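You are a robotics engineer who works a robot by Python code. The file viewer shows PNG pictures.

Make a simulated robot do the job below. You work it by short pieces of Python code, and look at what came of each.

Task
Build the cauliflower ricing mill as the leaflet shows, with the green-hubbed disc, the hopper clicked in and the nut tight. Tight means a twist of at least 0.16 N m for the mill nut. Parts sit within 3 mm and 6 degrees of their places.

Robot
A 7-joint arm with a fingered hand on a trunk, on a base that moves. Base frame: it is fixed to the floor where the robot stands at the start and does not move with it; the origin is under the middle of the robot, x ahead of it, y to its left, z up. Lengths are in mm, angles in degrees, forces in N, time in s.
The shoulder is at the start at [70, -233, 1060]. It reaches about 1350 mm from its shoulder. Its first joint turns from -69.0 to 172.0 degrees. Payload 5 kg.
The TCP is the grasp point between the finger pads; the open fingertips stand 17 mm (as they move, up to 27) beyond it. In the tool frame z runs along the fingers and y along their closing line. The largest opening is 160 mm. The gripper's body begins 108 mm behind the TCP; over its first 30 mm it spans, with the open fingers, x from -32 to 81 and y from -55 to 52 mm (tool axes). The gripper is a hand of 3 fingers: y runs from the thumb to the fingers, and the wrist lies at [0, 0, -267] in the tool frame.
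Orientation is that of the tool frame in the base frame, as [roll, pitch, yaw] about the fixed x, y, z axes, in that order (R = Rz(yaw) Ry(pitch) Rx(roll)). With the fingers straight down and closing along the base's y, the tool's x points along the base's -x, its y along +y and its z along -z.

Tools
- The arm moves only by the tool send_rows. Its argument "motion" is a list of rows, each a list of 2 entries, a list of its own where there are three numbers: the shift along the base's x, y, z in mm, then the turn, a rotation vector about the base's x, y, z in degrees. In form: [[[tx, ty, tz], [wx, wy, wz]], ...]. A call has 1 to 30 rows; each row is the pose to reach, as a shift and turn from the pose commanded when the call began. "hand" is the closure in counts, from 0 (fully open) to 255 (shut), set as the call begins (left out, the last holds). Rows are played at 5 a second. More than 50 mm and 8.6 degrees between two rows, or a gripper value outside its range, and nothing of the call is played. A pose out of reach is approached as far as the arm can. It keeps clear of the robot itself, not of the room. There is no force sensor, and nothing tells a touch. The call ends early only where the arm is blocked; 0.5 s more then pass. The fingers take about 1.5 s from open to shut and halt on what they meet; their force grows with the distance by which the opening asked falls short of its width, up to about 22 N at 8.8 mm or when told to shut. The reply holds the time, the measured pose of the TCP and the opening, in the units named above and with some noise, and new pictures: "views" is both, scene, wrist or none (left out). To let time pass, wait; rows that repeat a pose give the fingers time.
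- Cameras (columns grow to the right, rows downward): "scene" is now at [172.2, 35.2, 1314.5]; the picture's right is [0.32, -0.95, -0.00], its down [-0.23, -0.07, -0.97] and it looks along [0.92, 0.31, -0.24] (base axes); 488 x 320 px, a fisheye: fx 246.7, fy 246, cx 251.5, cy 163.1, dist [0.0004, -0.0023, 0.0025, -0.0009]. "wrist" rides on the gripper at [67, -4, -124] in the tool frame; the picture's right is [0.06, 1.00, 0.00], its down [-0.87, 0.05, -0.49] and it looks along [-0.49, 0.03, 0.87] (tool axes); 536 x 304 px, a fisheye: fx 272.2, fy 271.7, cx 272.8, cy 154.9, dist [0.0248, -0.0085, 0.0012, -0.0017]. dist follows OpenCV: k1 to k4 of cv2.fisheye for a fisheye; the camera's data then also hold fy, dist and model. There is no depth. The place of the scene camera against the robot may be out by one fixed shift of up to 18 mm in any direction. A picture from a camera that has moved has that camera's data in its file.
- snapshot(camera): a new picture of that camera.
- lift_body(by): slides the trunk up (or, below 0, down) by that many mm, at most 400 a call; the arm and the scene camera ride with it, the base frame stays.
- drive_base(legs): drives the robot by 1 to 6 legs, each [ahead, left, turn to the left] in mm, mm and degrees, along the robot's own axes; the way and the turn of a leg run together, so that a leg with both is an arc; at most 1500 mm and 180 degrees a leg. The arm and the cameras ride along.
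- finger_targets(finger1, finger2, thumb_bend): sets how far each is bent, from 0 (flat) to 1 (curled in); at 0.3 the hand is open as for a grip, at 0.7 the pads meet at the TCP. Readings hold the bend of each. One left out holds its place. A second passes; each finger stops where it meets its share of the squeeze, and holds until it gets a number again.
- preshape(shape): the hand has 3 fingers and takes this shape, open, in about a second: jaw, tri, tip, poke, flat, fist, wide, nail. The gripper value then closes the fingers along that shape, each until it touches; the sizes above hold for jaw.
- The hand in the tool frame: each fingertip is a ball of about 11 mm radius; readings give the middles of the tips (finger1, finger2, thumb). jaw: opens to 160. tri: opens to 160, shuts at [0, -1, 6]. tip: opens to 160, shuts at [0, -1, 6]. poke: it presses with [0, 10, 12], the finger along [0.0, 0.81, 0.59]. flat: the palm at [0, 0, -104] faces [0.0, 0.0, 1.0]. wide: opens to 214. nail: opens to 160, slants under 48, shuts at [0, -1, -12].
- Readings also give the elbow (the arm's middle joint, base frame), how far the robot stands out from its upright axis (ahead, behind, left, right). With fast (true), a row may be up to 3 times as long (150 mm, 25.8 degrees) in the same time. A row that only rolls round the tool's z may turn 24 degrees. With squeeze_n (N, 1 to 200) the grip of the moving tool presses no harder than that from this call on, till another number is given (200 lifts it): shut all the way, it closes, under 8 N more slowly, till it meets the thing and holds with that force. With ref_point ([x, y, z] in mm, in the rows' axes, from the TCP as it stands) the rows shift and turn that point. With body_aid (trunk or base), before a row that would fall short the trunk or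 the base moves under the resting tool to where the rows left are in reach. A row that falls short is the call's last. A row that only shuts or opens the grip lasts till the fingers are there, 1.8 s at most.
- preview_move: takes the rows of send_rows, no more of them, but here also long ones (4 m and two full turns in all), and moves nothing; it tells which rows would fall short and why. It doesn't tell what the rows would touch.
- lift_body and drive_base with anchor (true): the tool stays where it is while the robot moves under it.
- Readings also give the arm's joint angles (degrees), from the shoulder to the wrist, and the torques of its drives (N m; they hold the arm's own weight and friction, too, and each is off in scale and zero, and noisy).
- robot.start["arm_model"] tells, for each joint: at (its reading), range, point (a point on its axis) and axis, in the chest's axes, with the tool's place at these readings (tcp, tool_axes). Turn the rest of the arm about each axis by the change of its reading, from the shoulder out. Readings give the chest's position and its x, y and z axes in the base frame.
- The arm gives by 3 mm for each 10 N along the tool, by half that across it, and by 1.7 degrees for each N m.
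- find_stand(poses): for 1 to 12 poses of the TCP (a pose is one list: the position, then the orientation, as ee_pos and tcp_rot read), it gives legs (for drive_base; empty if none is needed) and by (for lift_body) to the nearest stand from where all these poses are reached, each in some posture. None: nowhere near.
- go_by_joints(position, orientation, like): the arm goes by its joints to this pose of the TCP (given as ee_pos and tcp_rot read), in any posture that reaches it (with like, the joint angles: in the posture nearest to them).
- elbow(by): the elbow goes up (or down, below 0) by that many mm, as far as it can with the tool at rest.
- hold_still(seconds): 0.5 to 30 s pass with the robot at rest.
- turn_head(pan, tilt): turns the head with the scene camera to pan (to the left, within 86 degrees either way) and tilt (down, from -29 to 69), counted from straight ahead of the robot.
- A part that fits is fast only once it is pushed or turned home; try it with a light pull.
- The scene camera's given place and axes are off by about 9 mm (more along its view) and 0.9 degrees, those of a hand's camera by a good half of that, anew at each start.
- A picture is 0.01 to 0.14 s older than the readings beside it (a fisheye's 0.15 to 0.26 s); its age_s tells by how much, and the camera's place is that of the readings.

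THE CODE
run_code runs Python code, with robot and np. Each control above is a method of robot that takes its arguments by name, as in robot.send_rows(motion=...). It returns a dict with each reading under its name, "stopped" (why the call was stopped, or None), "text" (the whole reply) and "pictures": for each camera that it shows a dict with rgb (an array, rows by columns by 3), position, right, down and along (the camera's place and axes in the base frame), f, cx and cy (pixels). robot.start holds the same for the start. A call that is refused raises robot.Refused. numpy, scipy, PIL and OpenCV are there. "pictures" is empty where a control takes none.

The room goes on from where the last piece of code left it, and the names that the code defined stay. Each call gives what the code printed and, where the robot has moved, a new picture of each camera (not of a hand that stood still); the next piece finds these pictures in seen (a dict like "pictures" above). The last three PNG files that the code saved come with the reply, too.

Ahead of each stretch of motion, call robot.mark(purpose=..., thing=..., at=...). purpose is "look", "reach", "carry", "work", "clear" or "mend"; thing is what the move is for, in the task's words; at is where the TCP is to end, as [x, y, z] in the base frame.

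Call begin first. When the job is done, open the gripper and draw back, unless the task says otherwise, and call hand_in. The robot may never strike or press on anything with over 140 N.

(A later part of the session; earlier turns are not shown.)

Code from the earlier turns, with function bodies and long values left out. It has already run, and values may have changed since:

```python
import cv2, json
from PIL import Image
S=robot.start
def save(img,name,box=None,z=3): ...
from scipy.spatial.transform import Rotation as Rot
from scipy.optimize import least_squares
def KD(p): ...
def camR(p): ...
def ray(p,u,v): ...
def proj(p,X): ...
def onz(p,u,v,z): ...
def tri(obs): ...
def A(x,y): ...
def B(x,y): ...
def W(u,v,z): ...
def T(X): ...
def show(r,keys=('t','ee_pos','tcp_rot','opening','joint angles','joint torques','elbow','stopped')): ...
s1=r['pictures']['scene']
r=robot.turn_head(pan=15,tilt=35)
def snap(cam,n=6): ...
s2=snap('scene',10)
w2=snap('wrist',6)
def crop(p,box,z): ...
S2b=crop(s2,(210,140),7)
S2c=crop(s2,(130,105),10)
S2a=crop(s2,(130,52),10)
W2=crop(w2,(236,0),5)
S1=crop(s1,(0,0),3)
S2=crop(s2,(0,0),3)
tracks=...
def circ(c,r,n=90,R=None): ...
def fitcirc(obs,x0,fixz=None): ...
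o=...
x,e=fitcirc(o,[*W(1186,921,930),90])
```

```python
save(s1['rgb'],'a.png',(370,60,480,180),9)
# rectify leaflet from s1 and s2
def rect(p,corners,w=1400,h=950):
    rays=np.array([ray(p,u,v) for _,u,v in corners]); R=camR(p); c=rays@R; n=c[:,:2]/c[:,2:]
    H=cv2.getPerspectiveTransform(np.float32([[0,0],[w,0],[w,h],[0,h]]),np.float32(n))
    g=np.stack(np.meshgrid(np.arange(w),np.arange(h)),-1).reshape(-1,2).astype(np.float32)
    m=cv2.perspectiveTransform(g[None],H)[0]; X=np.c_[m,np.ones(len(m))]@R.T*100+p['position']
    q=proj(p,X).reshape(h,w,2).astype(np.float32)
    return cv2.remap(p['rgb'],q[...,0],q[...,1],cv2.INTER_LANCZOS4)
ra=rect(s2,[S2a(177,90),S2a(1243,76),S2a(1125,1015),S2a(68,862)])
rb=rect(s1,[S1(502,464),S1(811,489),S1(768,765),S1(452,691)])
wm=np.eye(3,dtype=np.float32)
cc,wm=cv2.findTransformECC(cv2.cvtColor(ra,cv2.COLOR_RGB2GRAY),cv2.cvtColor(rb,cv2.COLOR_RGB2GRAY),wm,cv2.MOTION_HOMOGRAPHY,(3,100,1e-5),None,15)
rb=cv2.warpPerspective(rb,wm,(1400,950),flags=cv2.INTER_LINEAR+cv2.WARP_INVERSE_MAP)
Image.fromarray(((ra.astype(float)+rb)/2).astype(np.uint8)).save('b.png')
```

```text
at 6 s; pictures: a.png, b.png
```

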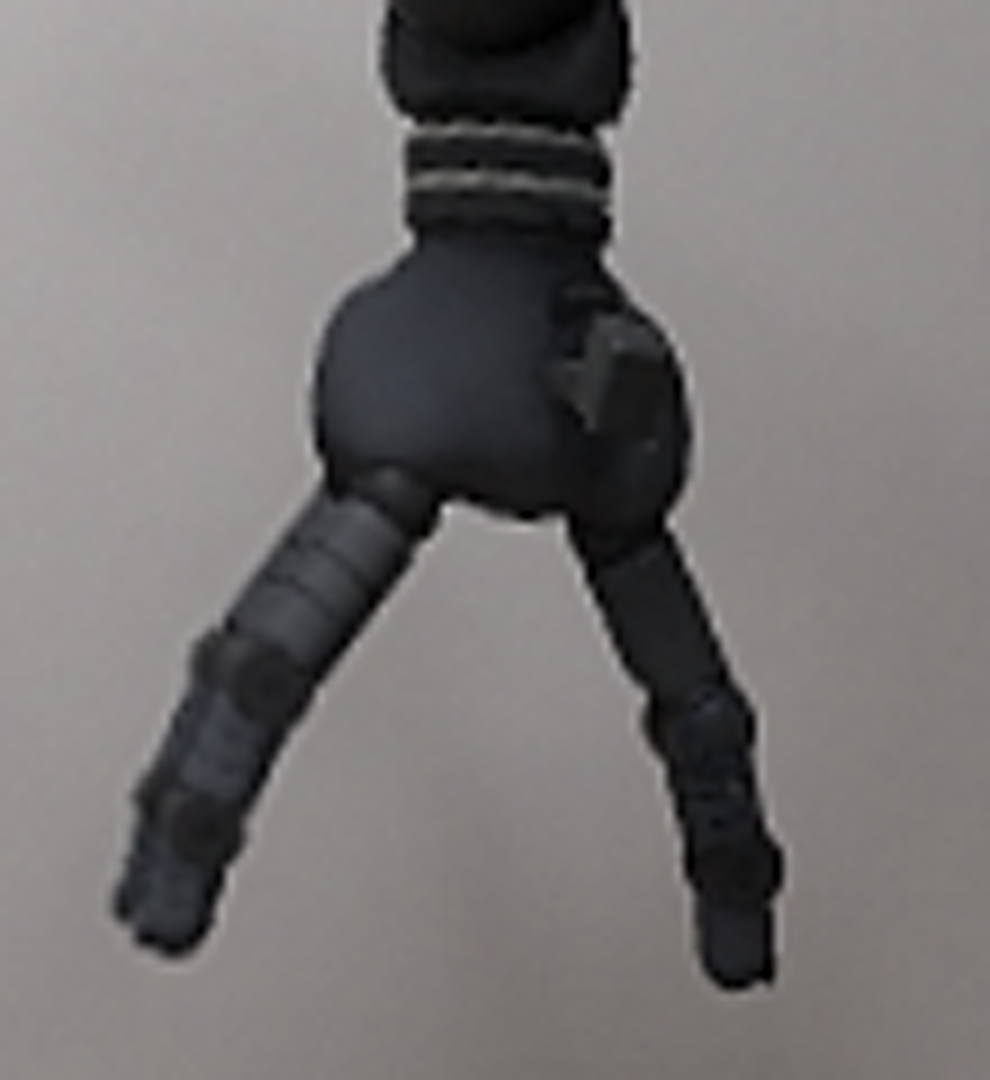

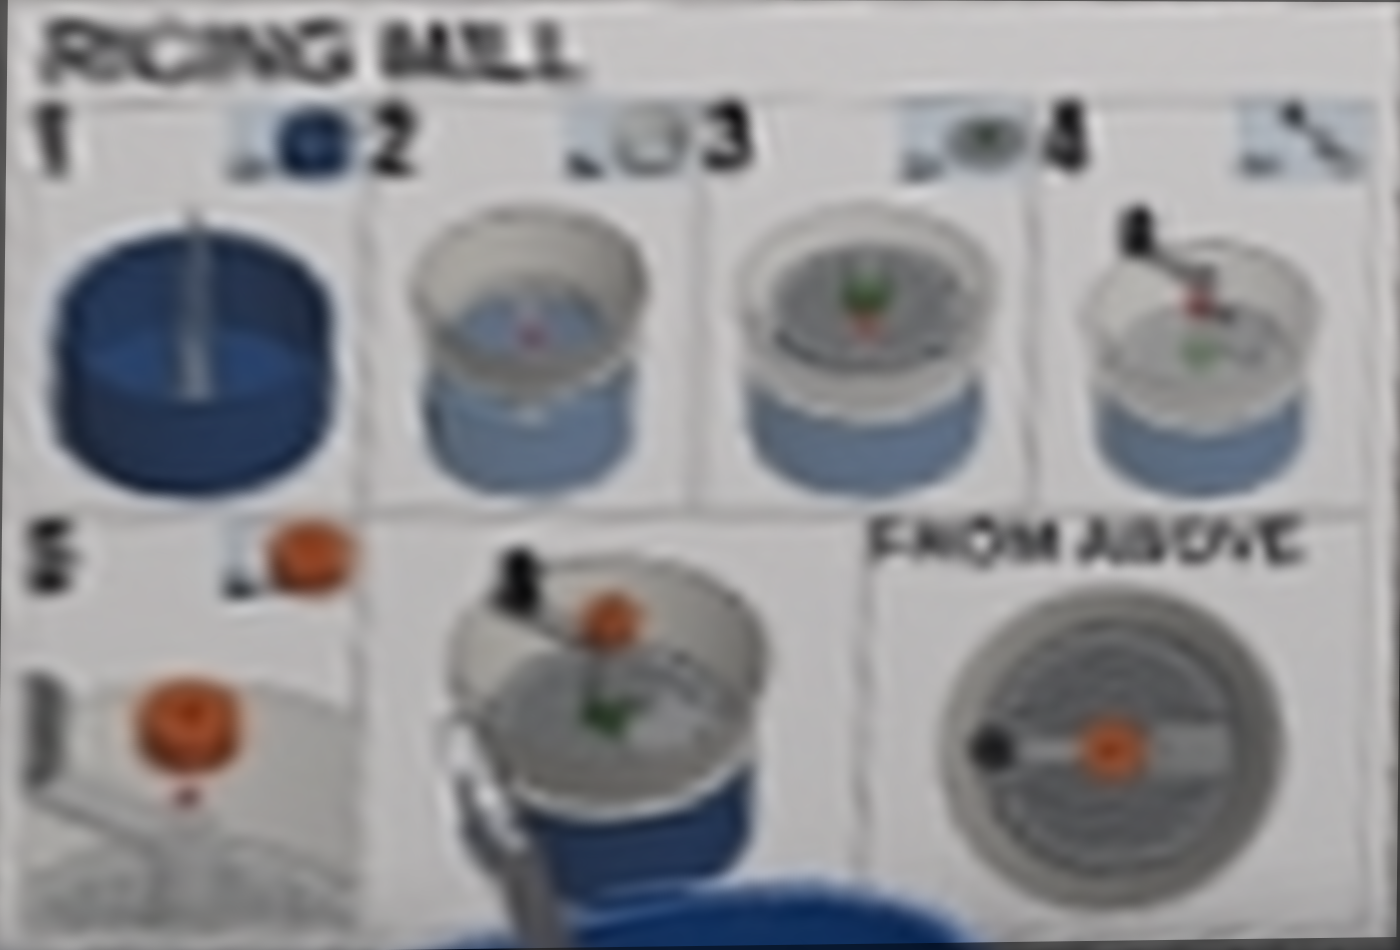

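```python
from scipy.interpolate import CubicSpline, PchipInterpolator
def RM(rpy): return Rot.from_euler('xyz',rpy,degrees=True)
def Rdown(yaw=0): # yaw relative to the table-facing pose, + = counter-clockwise from above
    return RM([180,0,154+yaw])
last=r
cmdp=np.array(r['ee_pos'],float); cmdR=RM(r['tcp_rot'])
def rows_for(wps,speed=45,rot=8.0,ease=True,n=None):
    # wps: list of (pos in base, Rotation or None)
    P=[cmdp]+[np.array(w[0],float) for w in wps]; Rs=[cmdR]
    for w in wps: Rs.append(w[1] if w[1] is not None else Rs[-1])
    rv=[np.zeros(3)]+[(R*cmdR.inv()).as_rotvec(degrees=True) for R in Rs[1:]]
    d=[max(np.linalg.norm(P[i+1]-P[i])/speed,np.linalg.norm(rv[i+1]-rv[i])/rot,1e-3) for i in range(len(wps))]
    s=np.r_[0,np.cumsum(d)]; Y=np.c_[np.array(P)-cmdp,np.array(rv)]
    f=PchipInterpolator(s,Y) if len(wps)>1 else (lambda t: np.outer(t/s[-1],Y[-1]))
    N=n or max(1,int(np.ceil(s[-1])))
    while True:
        t=np.arange(1,N+1)/N
        if ease and N>3: t=0.5*t+0.5*(1-np.cos(np.pi*t))/2
        y=f(t*s[-1]); dy=np.diff(np.r_[np.zeros((1,6)),y],axis=0)
        if np.linalg.norm(dy[:,:3],axis=1).max()<=min(49,speed*1.3) and np.linalg.norm(dy[:,3:],axis=1).max()<=rot*1.05: break
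        N+=1
    return [[list(map(float,np.round(a[:3],2))),list(map(float,np.round(a[3:],3)))] for a in y]
log=[]
def send(rows,**kw):
    global cmdp,cmdR,last
    r=robot.send_rows(motion=rows,**kw)
    cmdp=cmdp+np.array(rows[-1][0]); cmdR=Rot.from_rotvec(rows[-1][1],degrees=True)*cmdR
    last=r; log.append(r); rep(r); return r
def rep(r):
    e=(RM(r['tcp_rot'])*cmdR.inv()).as_rotvec(degrees=True)
    print('t',r['t'],'T',T(r['ee_pos']),'err',T(np.array(r['ee_pos'])-cmdp),'rot',r['tcp_rot'],'rerr',T(e),'open',r['opening'],'stopped',r['stopped'])
    print('   q',r['joint angles'],'tau',r['joint torques'],'tips',r['fingertips'])
def go(wps,speed=45,rot=8.0,ease=True,n=None,**kw): return send(rows_for(wps,speed,rot,ease,n),**kw)
def prev(wps):
    rows=[]; 
    for p,R in wps: rows.append([list(map(float,np.array(p)-cmdp)),list(map(float,(R*cmdR.inv()).as_rotvec(degrees=True)))])
    print(robot.preview_move(motion=rows)['text'])
prev([(W(1170,600,1080),Rdown()),(W(1196,621,900),Rdown()),(W(1196,621,1050),Rdown()),(W(1190,925,1060),Rdown()),(W(1190,925,960),Rdown()),(W(1190,925,1100),Rdown()),(W(1220,426,1100),Rdown()),(W(1220,426,870),Rdown()),(W(1023,622,1000),Rdown()),(W(1023,622,900),Rdown()),(W(1085,715,870),Rdown())])
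```

```text
would fall short: row 6 (row 6: the arm would meet the robot's body; short by 12.0 mm and 0.0 degrees; another posture of the arm reaches the last pose; with body_aid the robot looks for a place from which the rows are in reach)
fingertips at the last pose, as now bent (base frame): [[1315.0, 256.0, 865.0], [1342.0, 243.0, 865.0], [1249.0, 86.0, 867.0]]
at 6 s; pictures: scene, wrist
```

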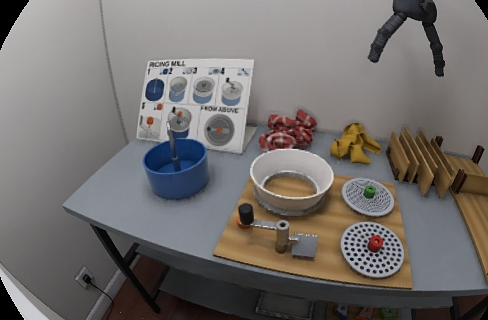

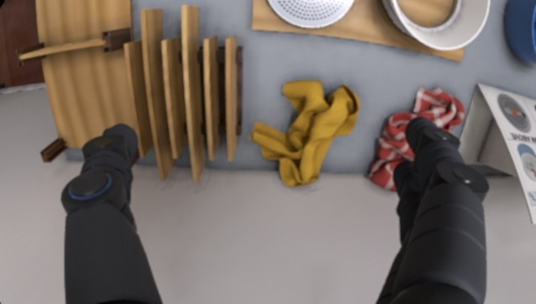

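```python
for z in [1060,1080,1100,1130]:
    print(z); prev([(W(1170,600,1080),Rdown()),(W(1196,621,900),Rdown()),(W(1196,621,1050),Rdown()),(W(1190,925,z),Rdown())])
for v in [950,980,1020]:
    print('v',v); prev([(W(1170,600,1080),Rdown()),(W(1196,621,900),Rdown()),(W(1196,621,1050),Rdown()),(W(1190,v,1000),Rdown())])
ps=[[*W(1190,925,z),180,0,154] for z in (960,1130)]+[[*W(1023,622,900),180,0,154],[*W(1220,426,870),180,0,154]]
print(robot.find_stand(poses=[list(map(float,p)) for p in ps])['text'])
```

```text
1060
every row is in reach
fingertips at the last pose, as now bent (base frame): [[1502.0, 399.0, 1055.0], [1529.0, 385.0, 1055.0], [1436.0, 228.0, 1057.0]]
1080
every row is in reach
fingertips at the last pose, as now bent (base frame): [[1502.0, 399.0, 1075.0], [1529.0, 385.0, 1075.0], [1436.0, 228.0, 1077.0]]
1100
would fall short: row 4 (row 4: the arm would meet the robot's body; short by 11.0 mm and 0.0 degrees; another posture of the arm reaches the last pose; with body_aid the robot looks for a place from which the rows are in reach)
fingertips at the last pose, as now bent (base frame): [[1502.0, 399.0, 1095.0], [1529.0, 385.0, 1095.0], [1436.0, 228.0, 1097.0]]
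1130
would fall short: row 4 (row 4: the arm would meet the robot's body; short by 23.0 mm and 0.0 degrees; the last pose is in reach with the trunk moved by 50.0 mm; with body_aid the robot looks for a place from which the rows are in reach)
fingertips at the last pose, as now bent (base frame): [[1502.0, 399.0, 1125.0], [1529.0, 385.0, 1125.0], [1436.0, 228.0, 1127.0]]
v 950
every row is in reach
fingertips at the last pose, as now bent (base frame): [[1513.0, 421.0, 995.0], [1540.0, 408.0, 995.0], [1446.0, 251.0, 997.0]]
v 980
would fall short: row 4 (row 4: the arm would meet the robot's body; short by 32.0 mm and 0.0 degrees; another posture of the arm reaches the last pose; with body_aid the robot looks for a place from which the rows are in reach)
fingertips at the last pose, as now bent (base frame): [[1526.0, 448.0, 995.0], [1553.0, 435.0, 995.0], [1460.0, 278.0, 997.0]]
v 1020
would fall short: row 4 (row 4: the arm would meet the robot's body; short by 73.0 mm and 0.0 degrees; the last pose is in reach with the trunk moved by 100.0 mm; with body_aid the robot looks for a place from which the rows are in reach)
fingertips at the last pose, as now bent (base frame): [[1543.0, 484.0, 995.0], [1570.0, 471.0, 995.0], [1477.0, 314.0, 997.0]]
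legs: []
by: 100.0
at 6 s; pictures: scene, wrist
```

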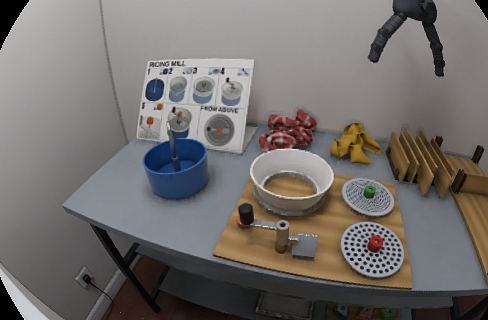

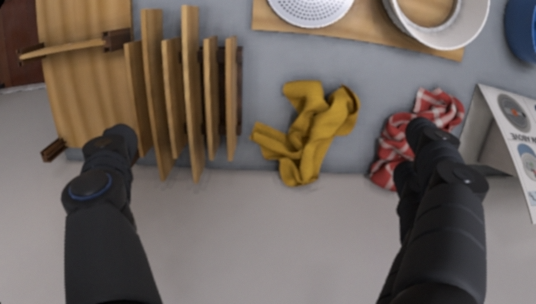

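```python
AM=S['arm_model']; q0=np.array(AM['at']); JP=np.array(AM['point']); JA=np.array(AM['axis']); JA/=np.linalg.norm(JA,axis=1)[:,None]; RNG=np.array(AM['range'])
def fk(q):
    R=np.eye(3); t=np.zeros(3); pts=[]; ax=[]
    for i in range(7):
        pts.append(R@JP[i]+t); ax.append(R@JA[i])
        Ri=Rot.from_rotvec(JA[i]*np.radians(q[i]-q0[i])).as_matrix()
        t=t+R@(JP[i]-Ri@JP[i]); R=R@Ri
    return R@np.array(AM['tcp'])+t, R@np.array(AM['tool_axes']).T, np.array(pts), np.array(ax)
def segd(a,b,c):
    t=np.clip((c-a)@(b-a)/((b-a)@(b-a)),0,1); return np.linalg.norm(a+t*(b-a)-c)
HEAD=np.array([70,0,260.])
def ik(p,R,qi,q5=None):
    def f(q):
        a,B_,pts,_=fk(q); r=list(a-p)+list(Rot.from_matrix(B_@R.T).as_rotvec(degrees=True)*5)
        r+= [ (q[4]-q5)*0.05] if q5 is not None else list((q-qi)*0.01)
        return r
    s=least_squares(f,np.clip(qi,RNG[:,0]+.1,RNG[:,1]-.1),bounds=(RNG[:,0],RNG[:,1]))
    a,B_,pts,_=fk(s.x); return s.x,np.linalg.norm(s.fun[:6]),pts
def stand(u,v,head,dz,q5=-80):
    C=RM([0,0,-26+head]).as_matrix(); c=W(u,v,1060+dz)
    for n,X in [('bowl hi',(1190,925,1110)),('bowl lo',(1190,925,950)),('crank',(1023,622,900)),('disc',(1220,426,870)),('nut',(1085,715,870))]:
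        q,e,pts=ik(C.T@(W(*X)-c),C.T@Rdown().as_matrix(),q0,q5)
        print('  ',n,np.round(q),'e%.1f'%e,'elbow',np.round(pts[3]),'head d %.0f'%min(segd(pts[1],pts[3],HEAD),segd(pts[3],pts[5],HEAD)))
for a in [(570,580,0,0),(570,580,0,150),(570,580,0,300),(570,580,20,0),(570,580,20,150),(570,640,10,150)]:
    print(a); stand(*a)
```

```text
(570, 580, 0, 0)
   bowl hi [ 137.  -14. -104.   73.  -80.   52.   86.] e0.0 elbow [434. -60. 392.] head d 238
   bowl lo [121. -11. -98.  82. -80.  32.  95.] e0.0 elbow [532. -81. 279.] head d 288
   crank [116.  19. -87. 134. -80.  25. 118.] e0.0 elbow [ 553. -377.  242.] head d 342
   disc [ 119.   38. -107.  118.  -80.   21.   79.] e0.0 elbow [ 477. -546.  220.] head d 346
   nut [113.  10. -92. 120. -80.  21. 112.] e0.0 elbow [ 581. -288.  220.] head d 337
(570, 580, 0, 150)
   bowl hi [122. -11. -98.  82. -80.  33.  94.] e0.0 elbow [528. -81. 286.] head d 286
   bowl lo [107. -12. -98.  85. -80.  18.  97.] e0.0 elbow [586. -80. 155.] head d 318
   crank [102.  16. -95. 135. -80.   7. 119.] e0.0 elbow [ 602. -352.  119.] head d 346
   disc [ 102.   39. -104.  118.  -80.    5.   79.] e0.0 elbow [ 518. -554.   90.] head d 346
   nut [ 99.   8. -97. 120. -80.   5. 112.] e0.0 elbow [ 620. -273.   90.] head d 345
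(570, 580, 0, 300)
   bowl hi [108. -12. -98.  85. -80.  18.  97.] e0.0 elbow [583. -81. 164.] head d 317
   bowl lo [  93.  -12. -100.   83.  -80.    4.   95.] e0.0 elbow [607. -75.  22.] head d 337
   crank [  88.   15. -104.  130.  -80.  -10.  114.] e0.0 elbow [ 617. -342.  -21.] head d 346
   disc [ 84.  39. -99. 113. -80.  -9.  74.] e0.0 elbow [ 524. -552.  -52.] head d 346
   nut [  85.    8. -102.  115.  -80.  -10.  107.] e0.0 elbow [ 625. -268.  -51.] head d 346
(570, 580, 20, 0)
   bowl hi [ 137.    7. -110.   87.  -80.   47.   97.] e0.0 elbow [ 459. -259.  403.] head d 298
   bowl lo [ 121.   10. -103.   96.  -80.   30.  105.] e0.0 elbow [ 548. -294.  284.] head d 329
   crank [ 139.   35. -114.  144.  -61.   28.  128.] e2.2 elbow [ 392. -520.  357.] head d 343
   disc [ 138.   60. -128.  129.  -80.   21.   84.] e0.0 elbow [ 287. -699.  220.] head d 346
   nut [116.  30. -96. 131. -80.  21. 122.] e0.0 elbow [ 522. -478.  219.] head d 346
(570, 580, 20, 150)
   bowl hi [ 122.   10. -103.   96.  -80.   31.  105.] e0.0 elbow [ 544. -293.  292.] head d 328
   bowl lo [ 107.   11. -101.   99.  -80.   15.  107.] e0.0 elbow [ 601. -302.  159.] head d 343
   crank [ 141.   14. -146.  144.  -31.    7.  128.] e10.0 elbow [ 437. -343.  409.] head d 315
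   disc [ 112.   64. -115.  129.  -80.    4.   84.] e0.0 elbow [ 329. -720.   91.] head d 346
   nut [ 101.   29. -100.  131.  -80.    4.  122.] e0.0 elbow [ 568. -468.   92.] head d 346
(570, 640, 10, 150)
   bowl hi [ 121.    6. -100.   96.  -80.   31.  101.] e0.0 elbow [ 548. -246.  292.] head d 321
   bowl lo [107.   6. -99.  99. -80.  15. 104.] e0.0 elbow [ 606. -249.  159.] head d 339
   crank [ 129.   24. -128.  144.  -50.    7.  120.] e3.9 elbow [ 490. -428.  314.] head d 340
   disc [ 107.   57. -111.  125.  -80.    5.   76.] e0.0 elbow [ 386. -684.   91.] head d 346
   nut [100.  25. -99. 131. -80.   4. 115.] e0.0 elbow [ 584. -431.   92.] head d 346
at 6 s; pictures: none, as the robot has not moved
```

```python
stand(525,580,15,0)
robot.mark(purpose='reach',thing='hopper',at=list(map(float,W(1323,567,1196))))
r=robot.drive_base(legs=[[-45,6,15]])
print(r['text'])
cmdp=np.array(r['ee_pos'],float); cmdR=RM(r['tcp_rot'])
s3=snap('scene',6); w3=snap('wrist',4)
prev([(W(1170,600,1080),Rdown()),(W(1196,621,900),Rdown()),(W(1196,621,1050),Rdown()),(W(1190,925,1130),Rdown()),(W(1190,1020,1050),Rdown()),(W(1190,925,960),Rdown()),(W(1190,925,1100),Rdown()),(W(1220,426,1100),Rdown()),(W(1220,426,870),Rdown()),(W(1023,622,1000),Rdown()),(W(1023,622,900),Rdown()),(W(1085,715,870),Rdown())])
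save(s3['rgb'],'a.png',None,3); save(w3['rgb'],'b.png',None,2.5)
```

```text
bowl hi [ 136.    0. -112.   78.  -80.   50.   88.] e0.0 elbow [ 465. -194.  397.] head d 283
   bowl lo [ 120.    4. -104.   87.  -80.   31.   97.] e0.0 elbow [ 554. -235.  281.] head d 321
   crank [120.  35. -95. 137. -80.  26. 118.] e0.0 elbow [ 485. -520.  241.] head d 346
   disc [ 129.   53. -121.  121.  -80.   21.   78.] e0.0 elbow [ 358. -658.  220.] head d 346
   nut [115.  26. -98. 124. -80.  21. 113.] e0.0 elbow [ 539. -441.  220.] head d 346
t: 7.5
ee_pos: [1442.1, -61.2, 1197.0]
tcp_rot: [-179.9, -0.2, 168.8]
opening: 160.2
shape: jaw
bend: [0.3, 0.3, 0.3]
fingertips: [[14.8, 89.7, 6.6], [-15.1, 90.1, 6.2], [0.1, -92.4, 4.6]]
joint angles: [149.9, 18.8, -136.2, 82.4, -83.8, 56.4, 42.7]
joint torques: [38.03, -5.75, 9.13, -15.17, 0.07, -0.39, -0.15]
elbow: [1007.5, -158.6, 1511.6]
trunk travel left (down, up): [-450.0, 490.0]
robot x, y, heading: [728.6, 293.1, -11.1]
stands out: [836.0, 280.0, 280.0, 494.0]
chest position: [727.9, 289.4, 1060.6]
chest axes: [[0.9813, -0.1926, -0.0038], [0.1926, 0.9813, 0.0028], [0.0032, -0.0035, 1.0]]
head pan, tilt: [15.0, 35.1]
every row is in reach
fingertips at the last pose, as now bent (base frame): [[1314.0, 256.0, 865.0], [1341.0, 243.0, 866.0], [1248.0, 86.0, 866.0]]
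at 8 s; pictures: scene, wrist, a.png, b.png
```

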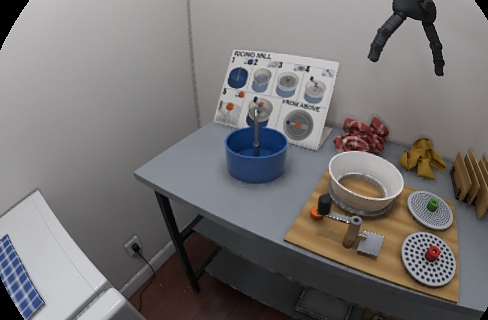

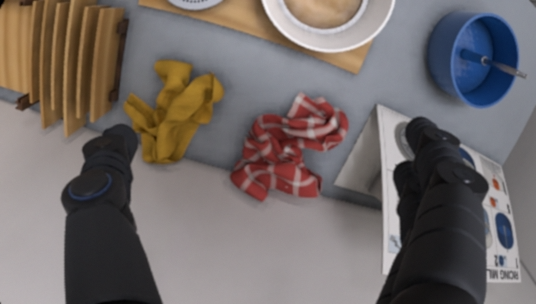

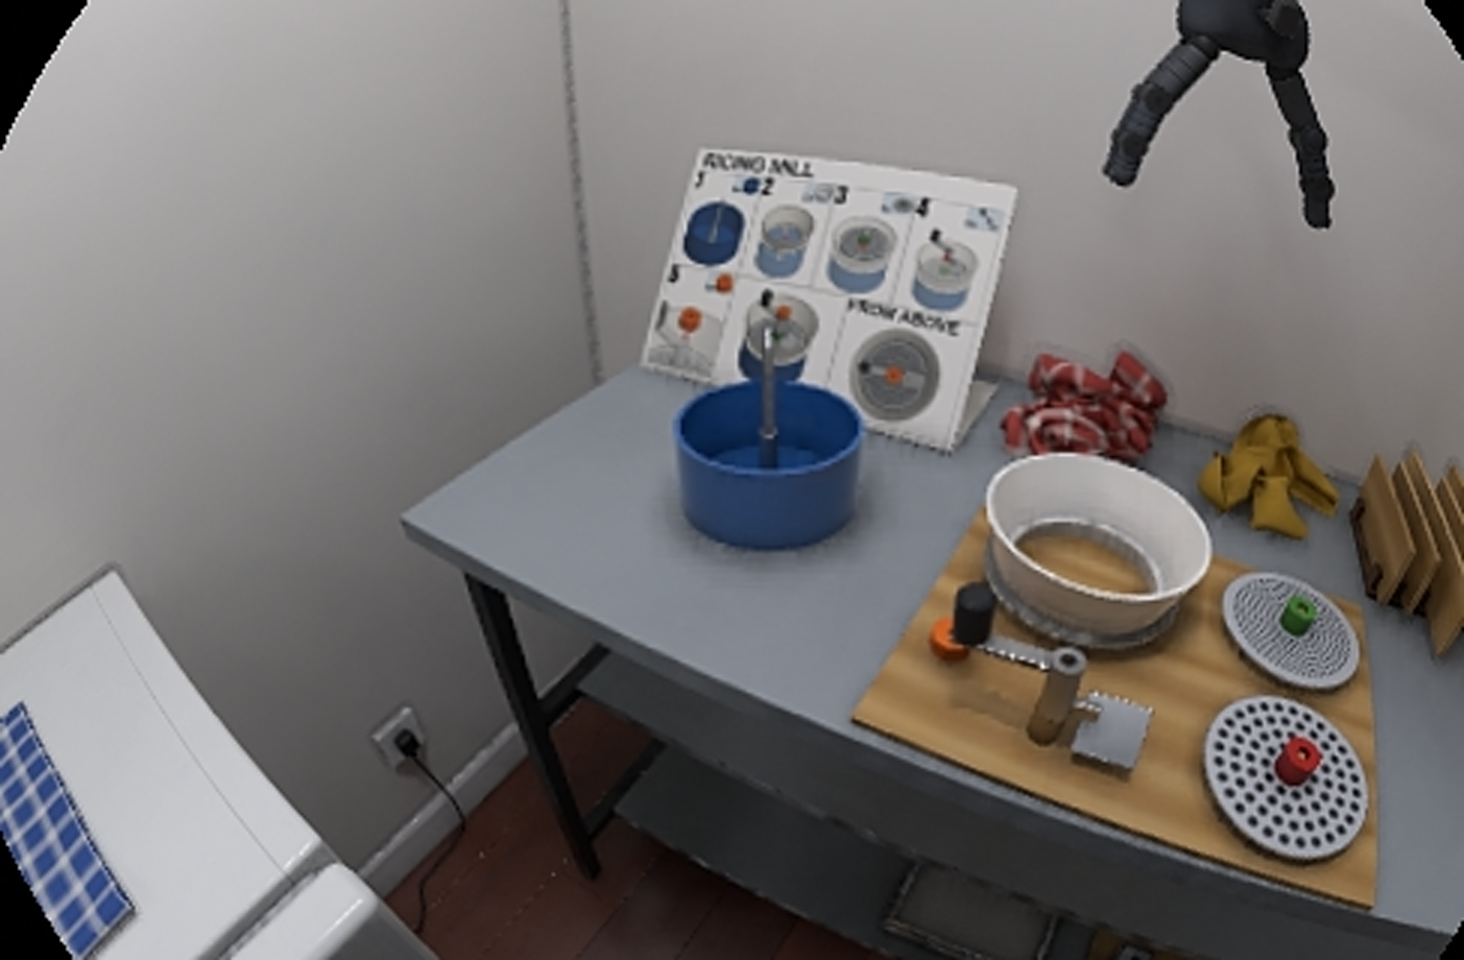

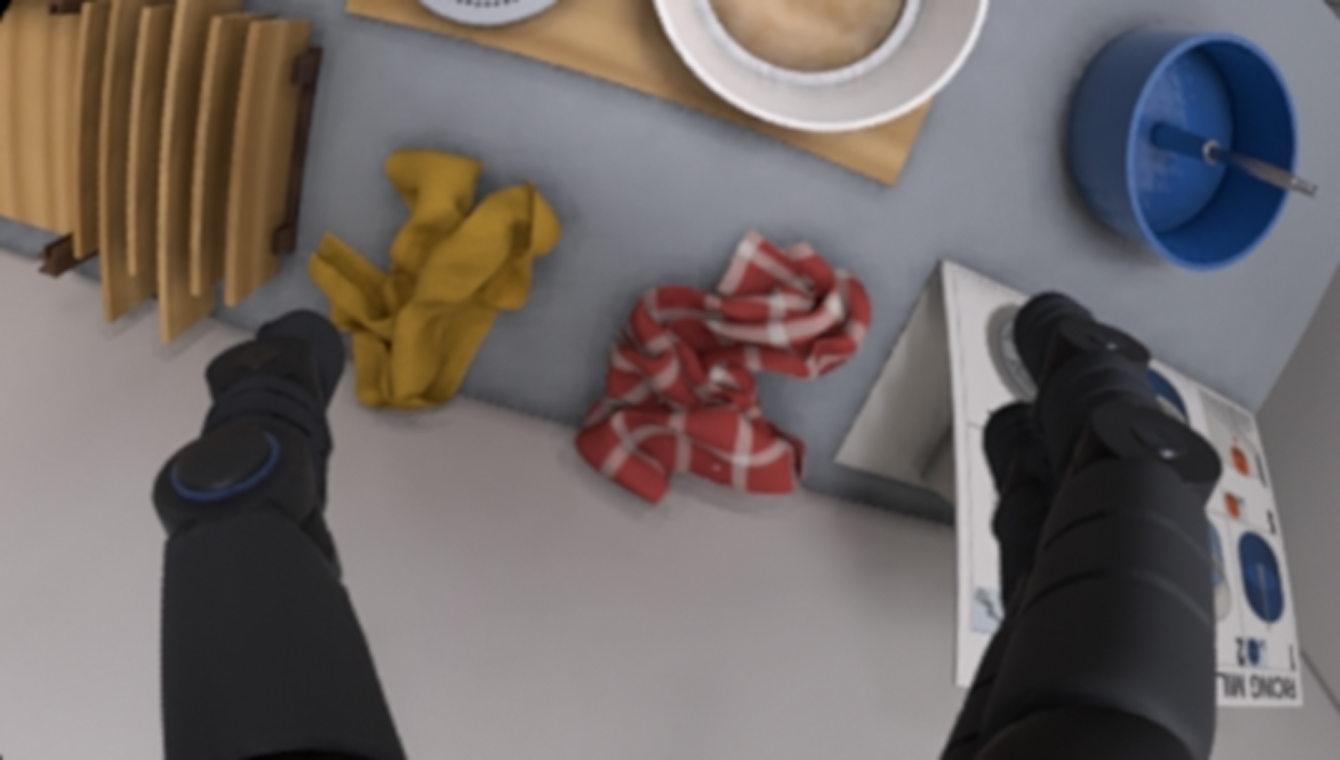

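```python
robot.mark(purpose='reach',thing='hopper',at=list(map(float,W(1165,613,1060))))
r=go([(W(1165,613,1060),Rdown(15))])
r=robot.preshape(shape='wide'); last=r; rep(r)
s4=snap('scene',6); w4=snap('wrist',6)
save(s4['rgb'],'a.png',(260,20,488,260),5); save(w4['rgb'],'b.png',None,3)
```

```text
t 9.8 T [1162.87  613.9  1060.1 ] err [-2.13  0.9   0.1 ] rot [180.0, -0.2, 168.7] rerr [-0.05  0.19 -0.3 ] open 160.2 stopped None
   q [147.8, 29.4, -122.1, 114.7, -70.1, 44.2, 78.8] tau [32.99, -9.31, 12.01, -13.56, -0.09, -0.17, -0.12] tips [[14.8, 89.7, 6.6], [-15.1, 90.1, 6.2], [0.1, -92.4, 4.6]]
t 10.7 T [1162.92  613.81 1060.  ] err [-2.09  0.81  0.  ] rot [180.0, -0.2, 168.7] rerr [-0.05  0.19 -0.3 ] open 211.8 stopped None
   q [147.8, 29.4, -122.1, 114.7, -70.1, 44.2, 78.8] tau [32.98, -8.46, 11.97, -13.1, 0.1, -0.34, -0.07] tips [[14.9, 117.3, -11.1], [-15.1, 117.1, -11.6], [0.4, -118.9, -15.0]]
at 11 s; pictures: scene, wrist, a.png, b.png
```

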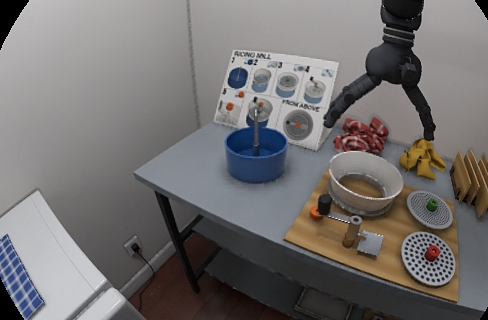

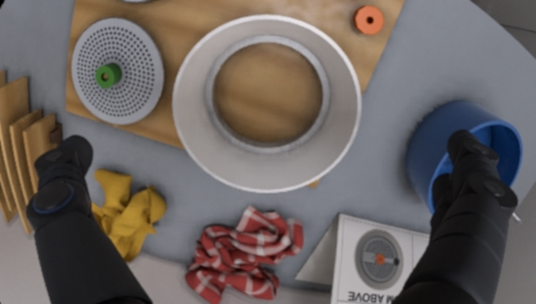

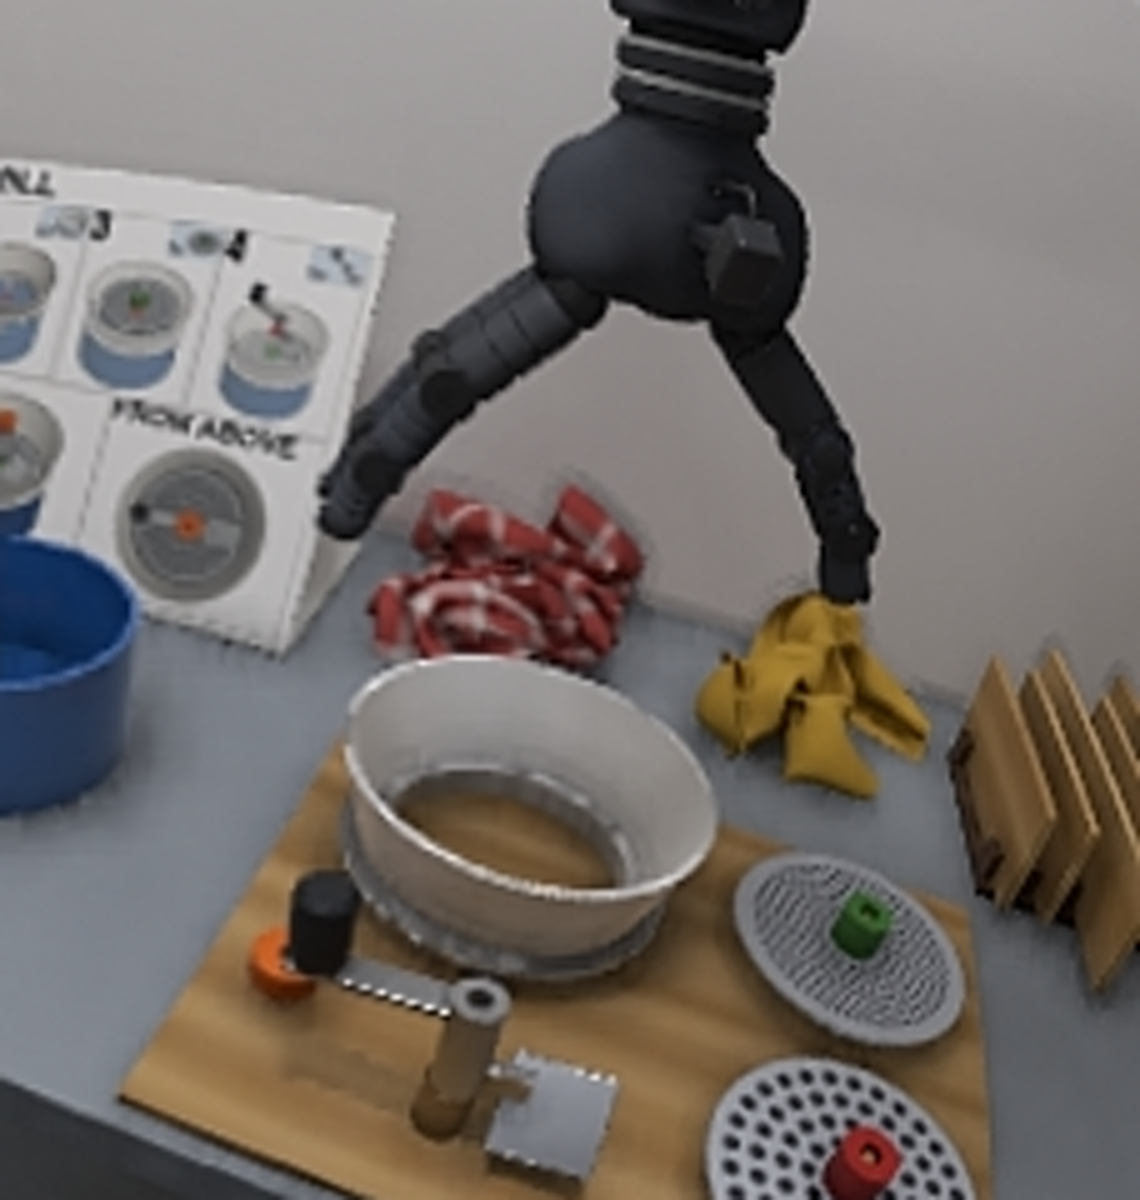

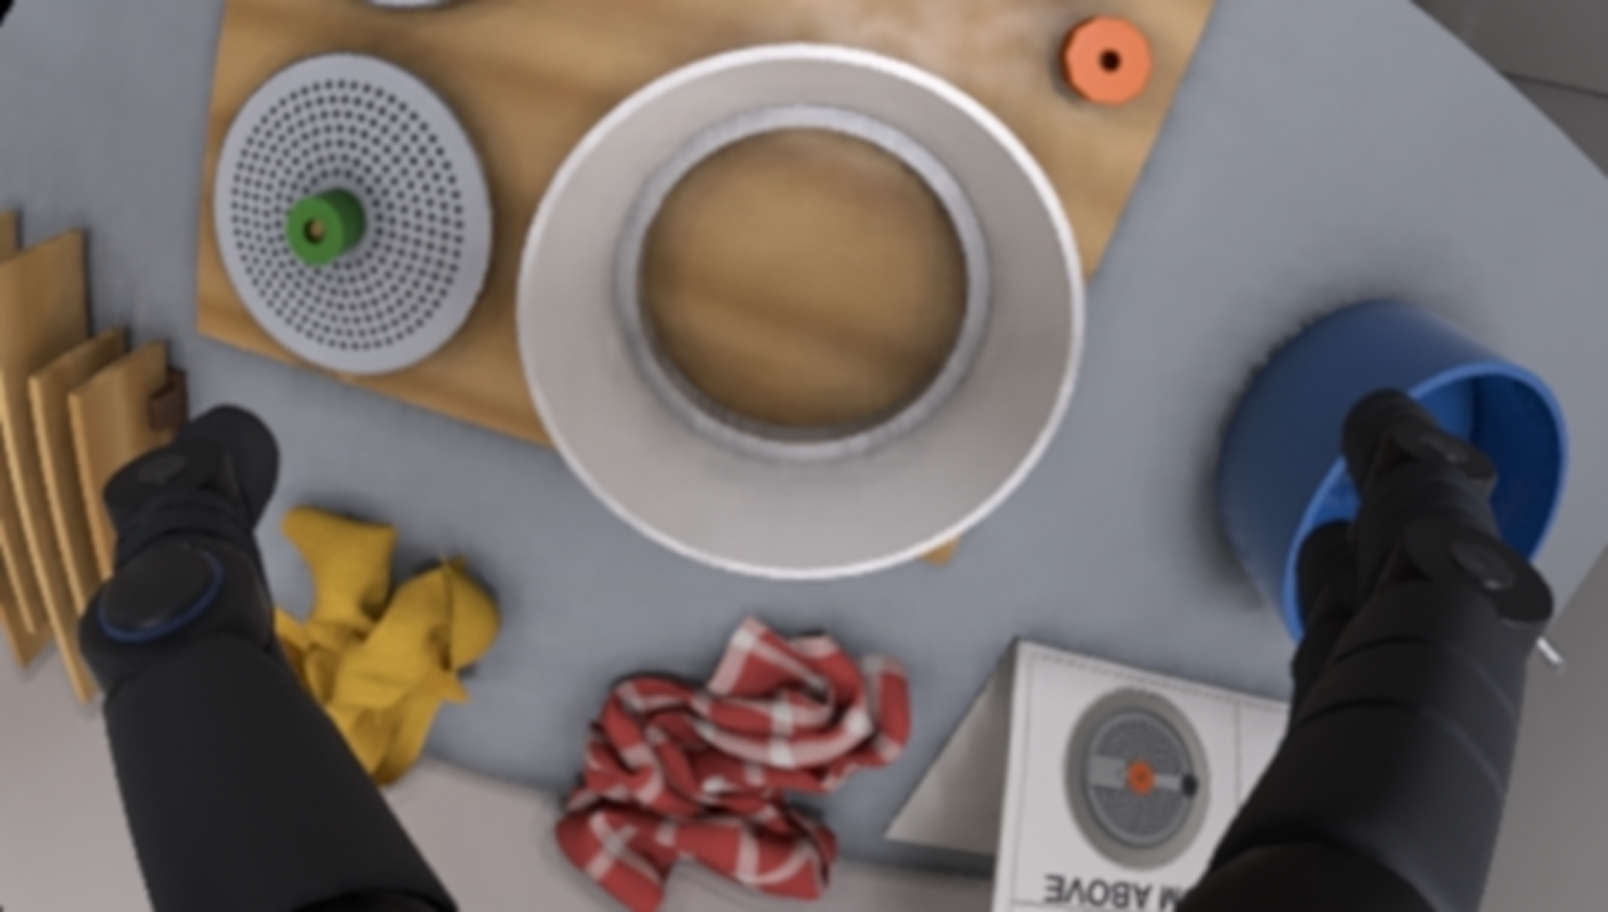

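```python
save(s3['rgb'],'a.png',(205,95,345,205),10)
save(s3['rgb'],'b.png',(275,140,475,310),7)
save(w3['rgb'],'c.png',(336,0,536,130),7)
```

```text
at 11 s; pictures: a.png, b.png, c.png
```

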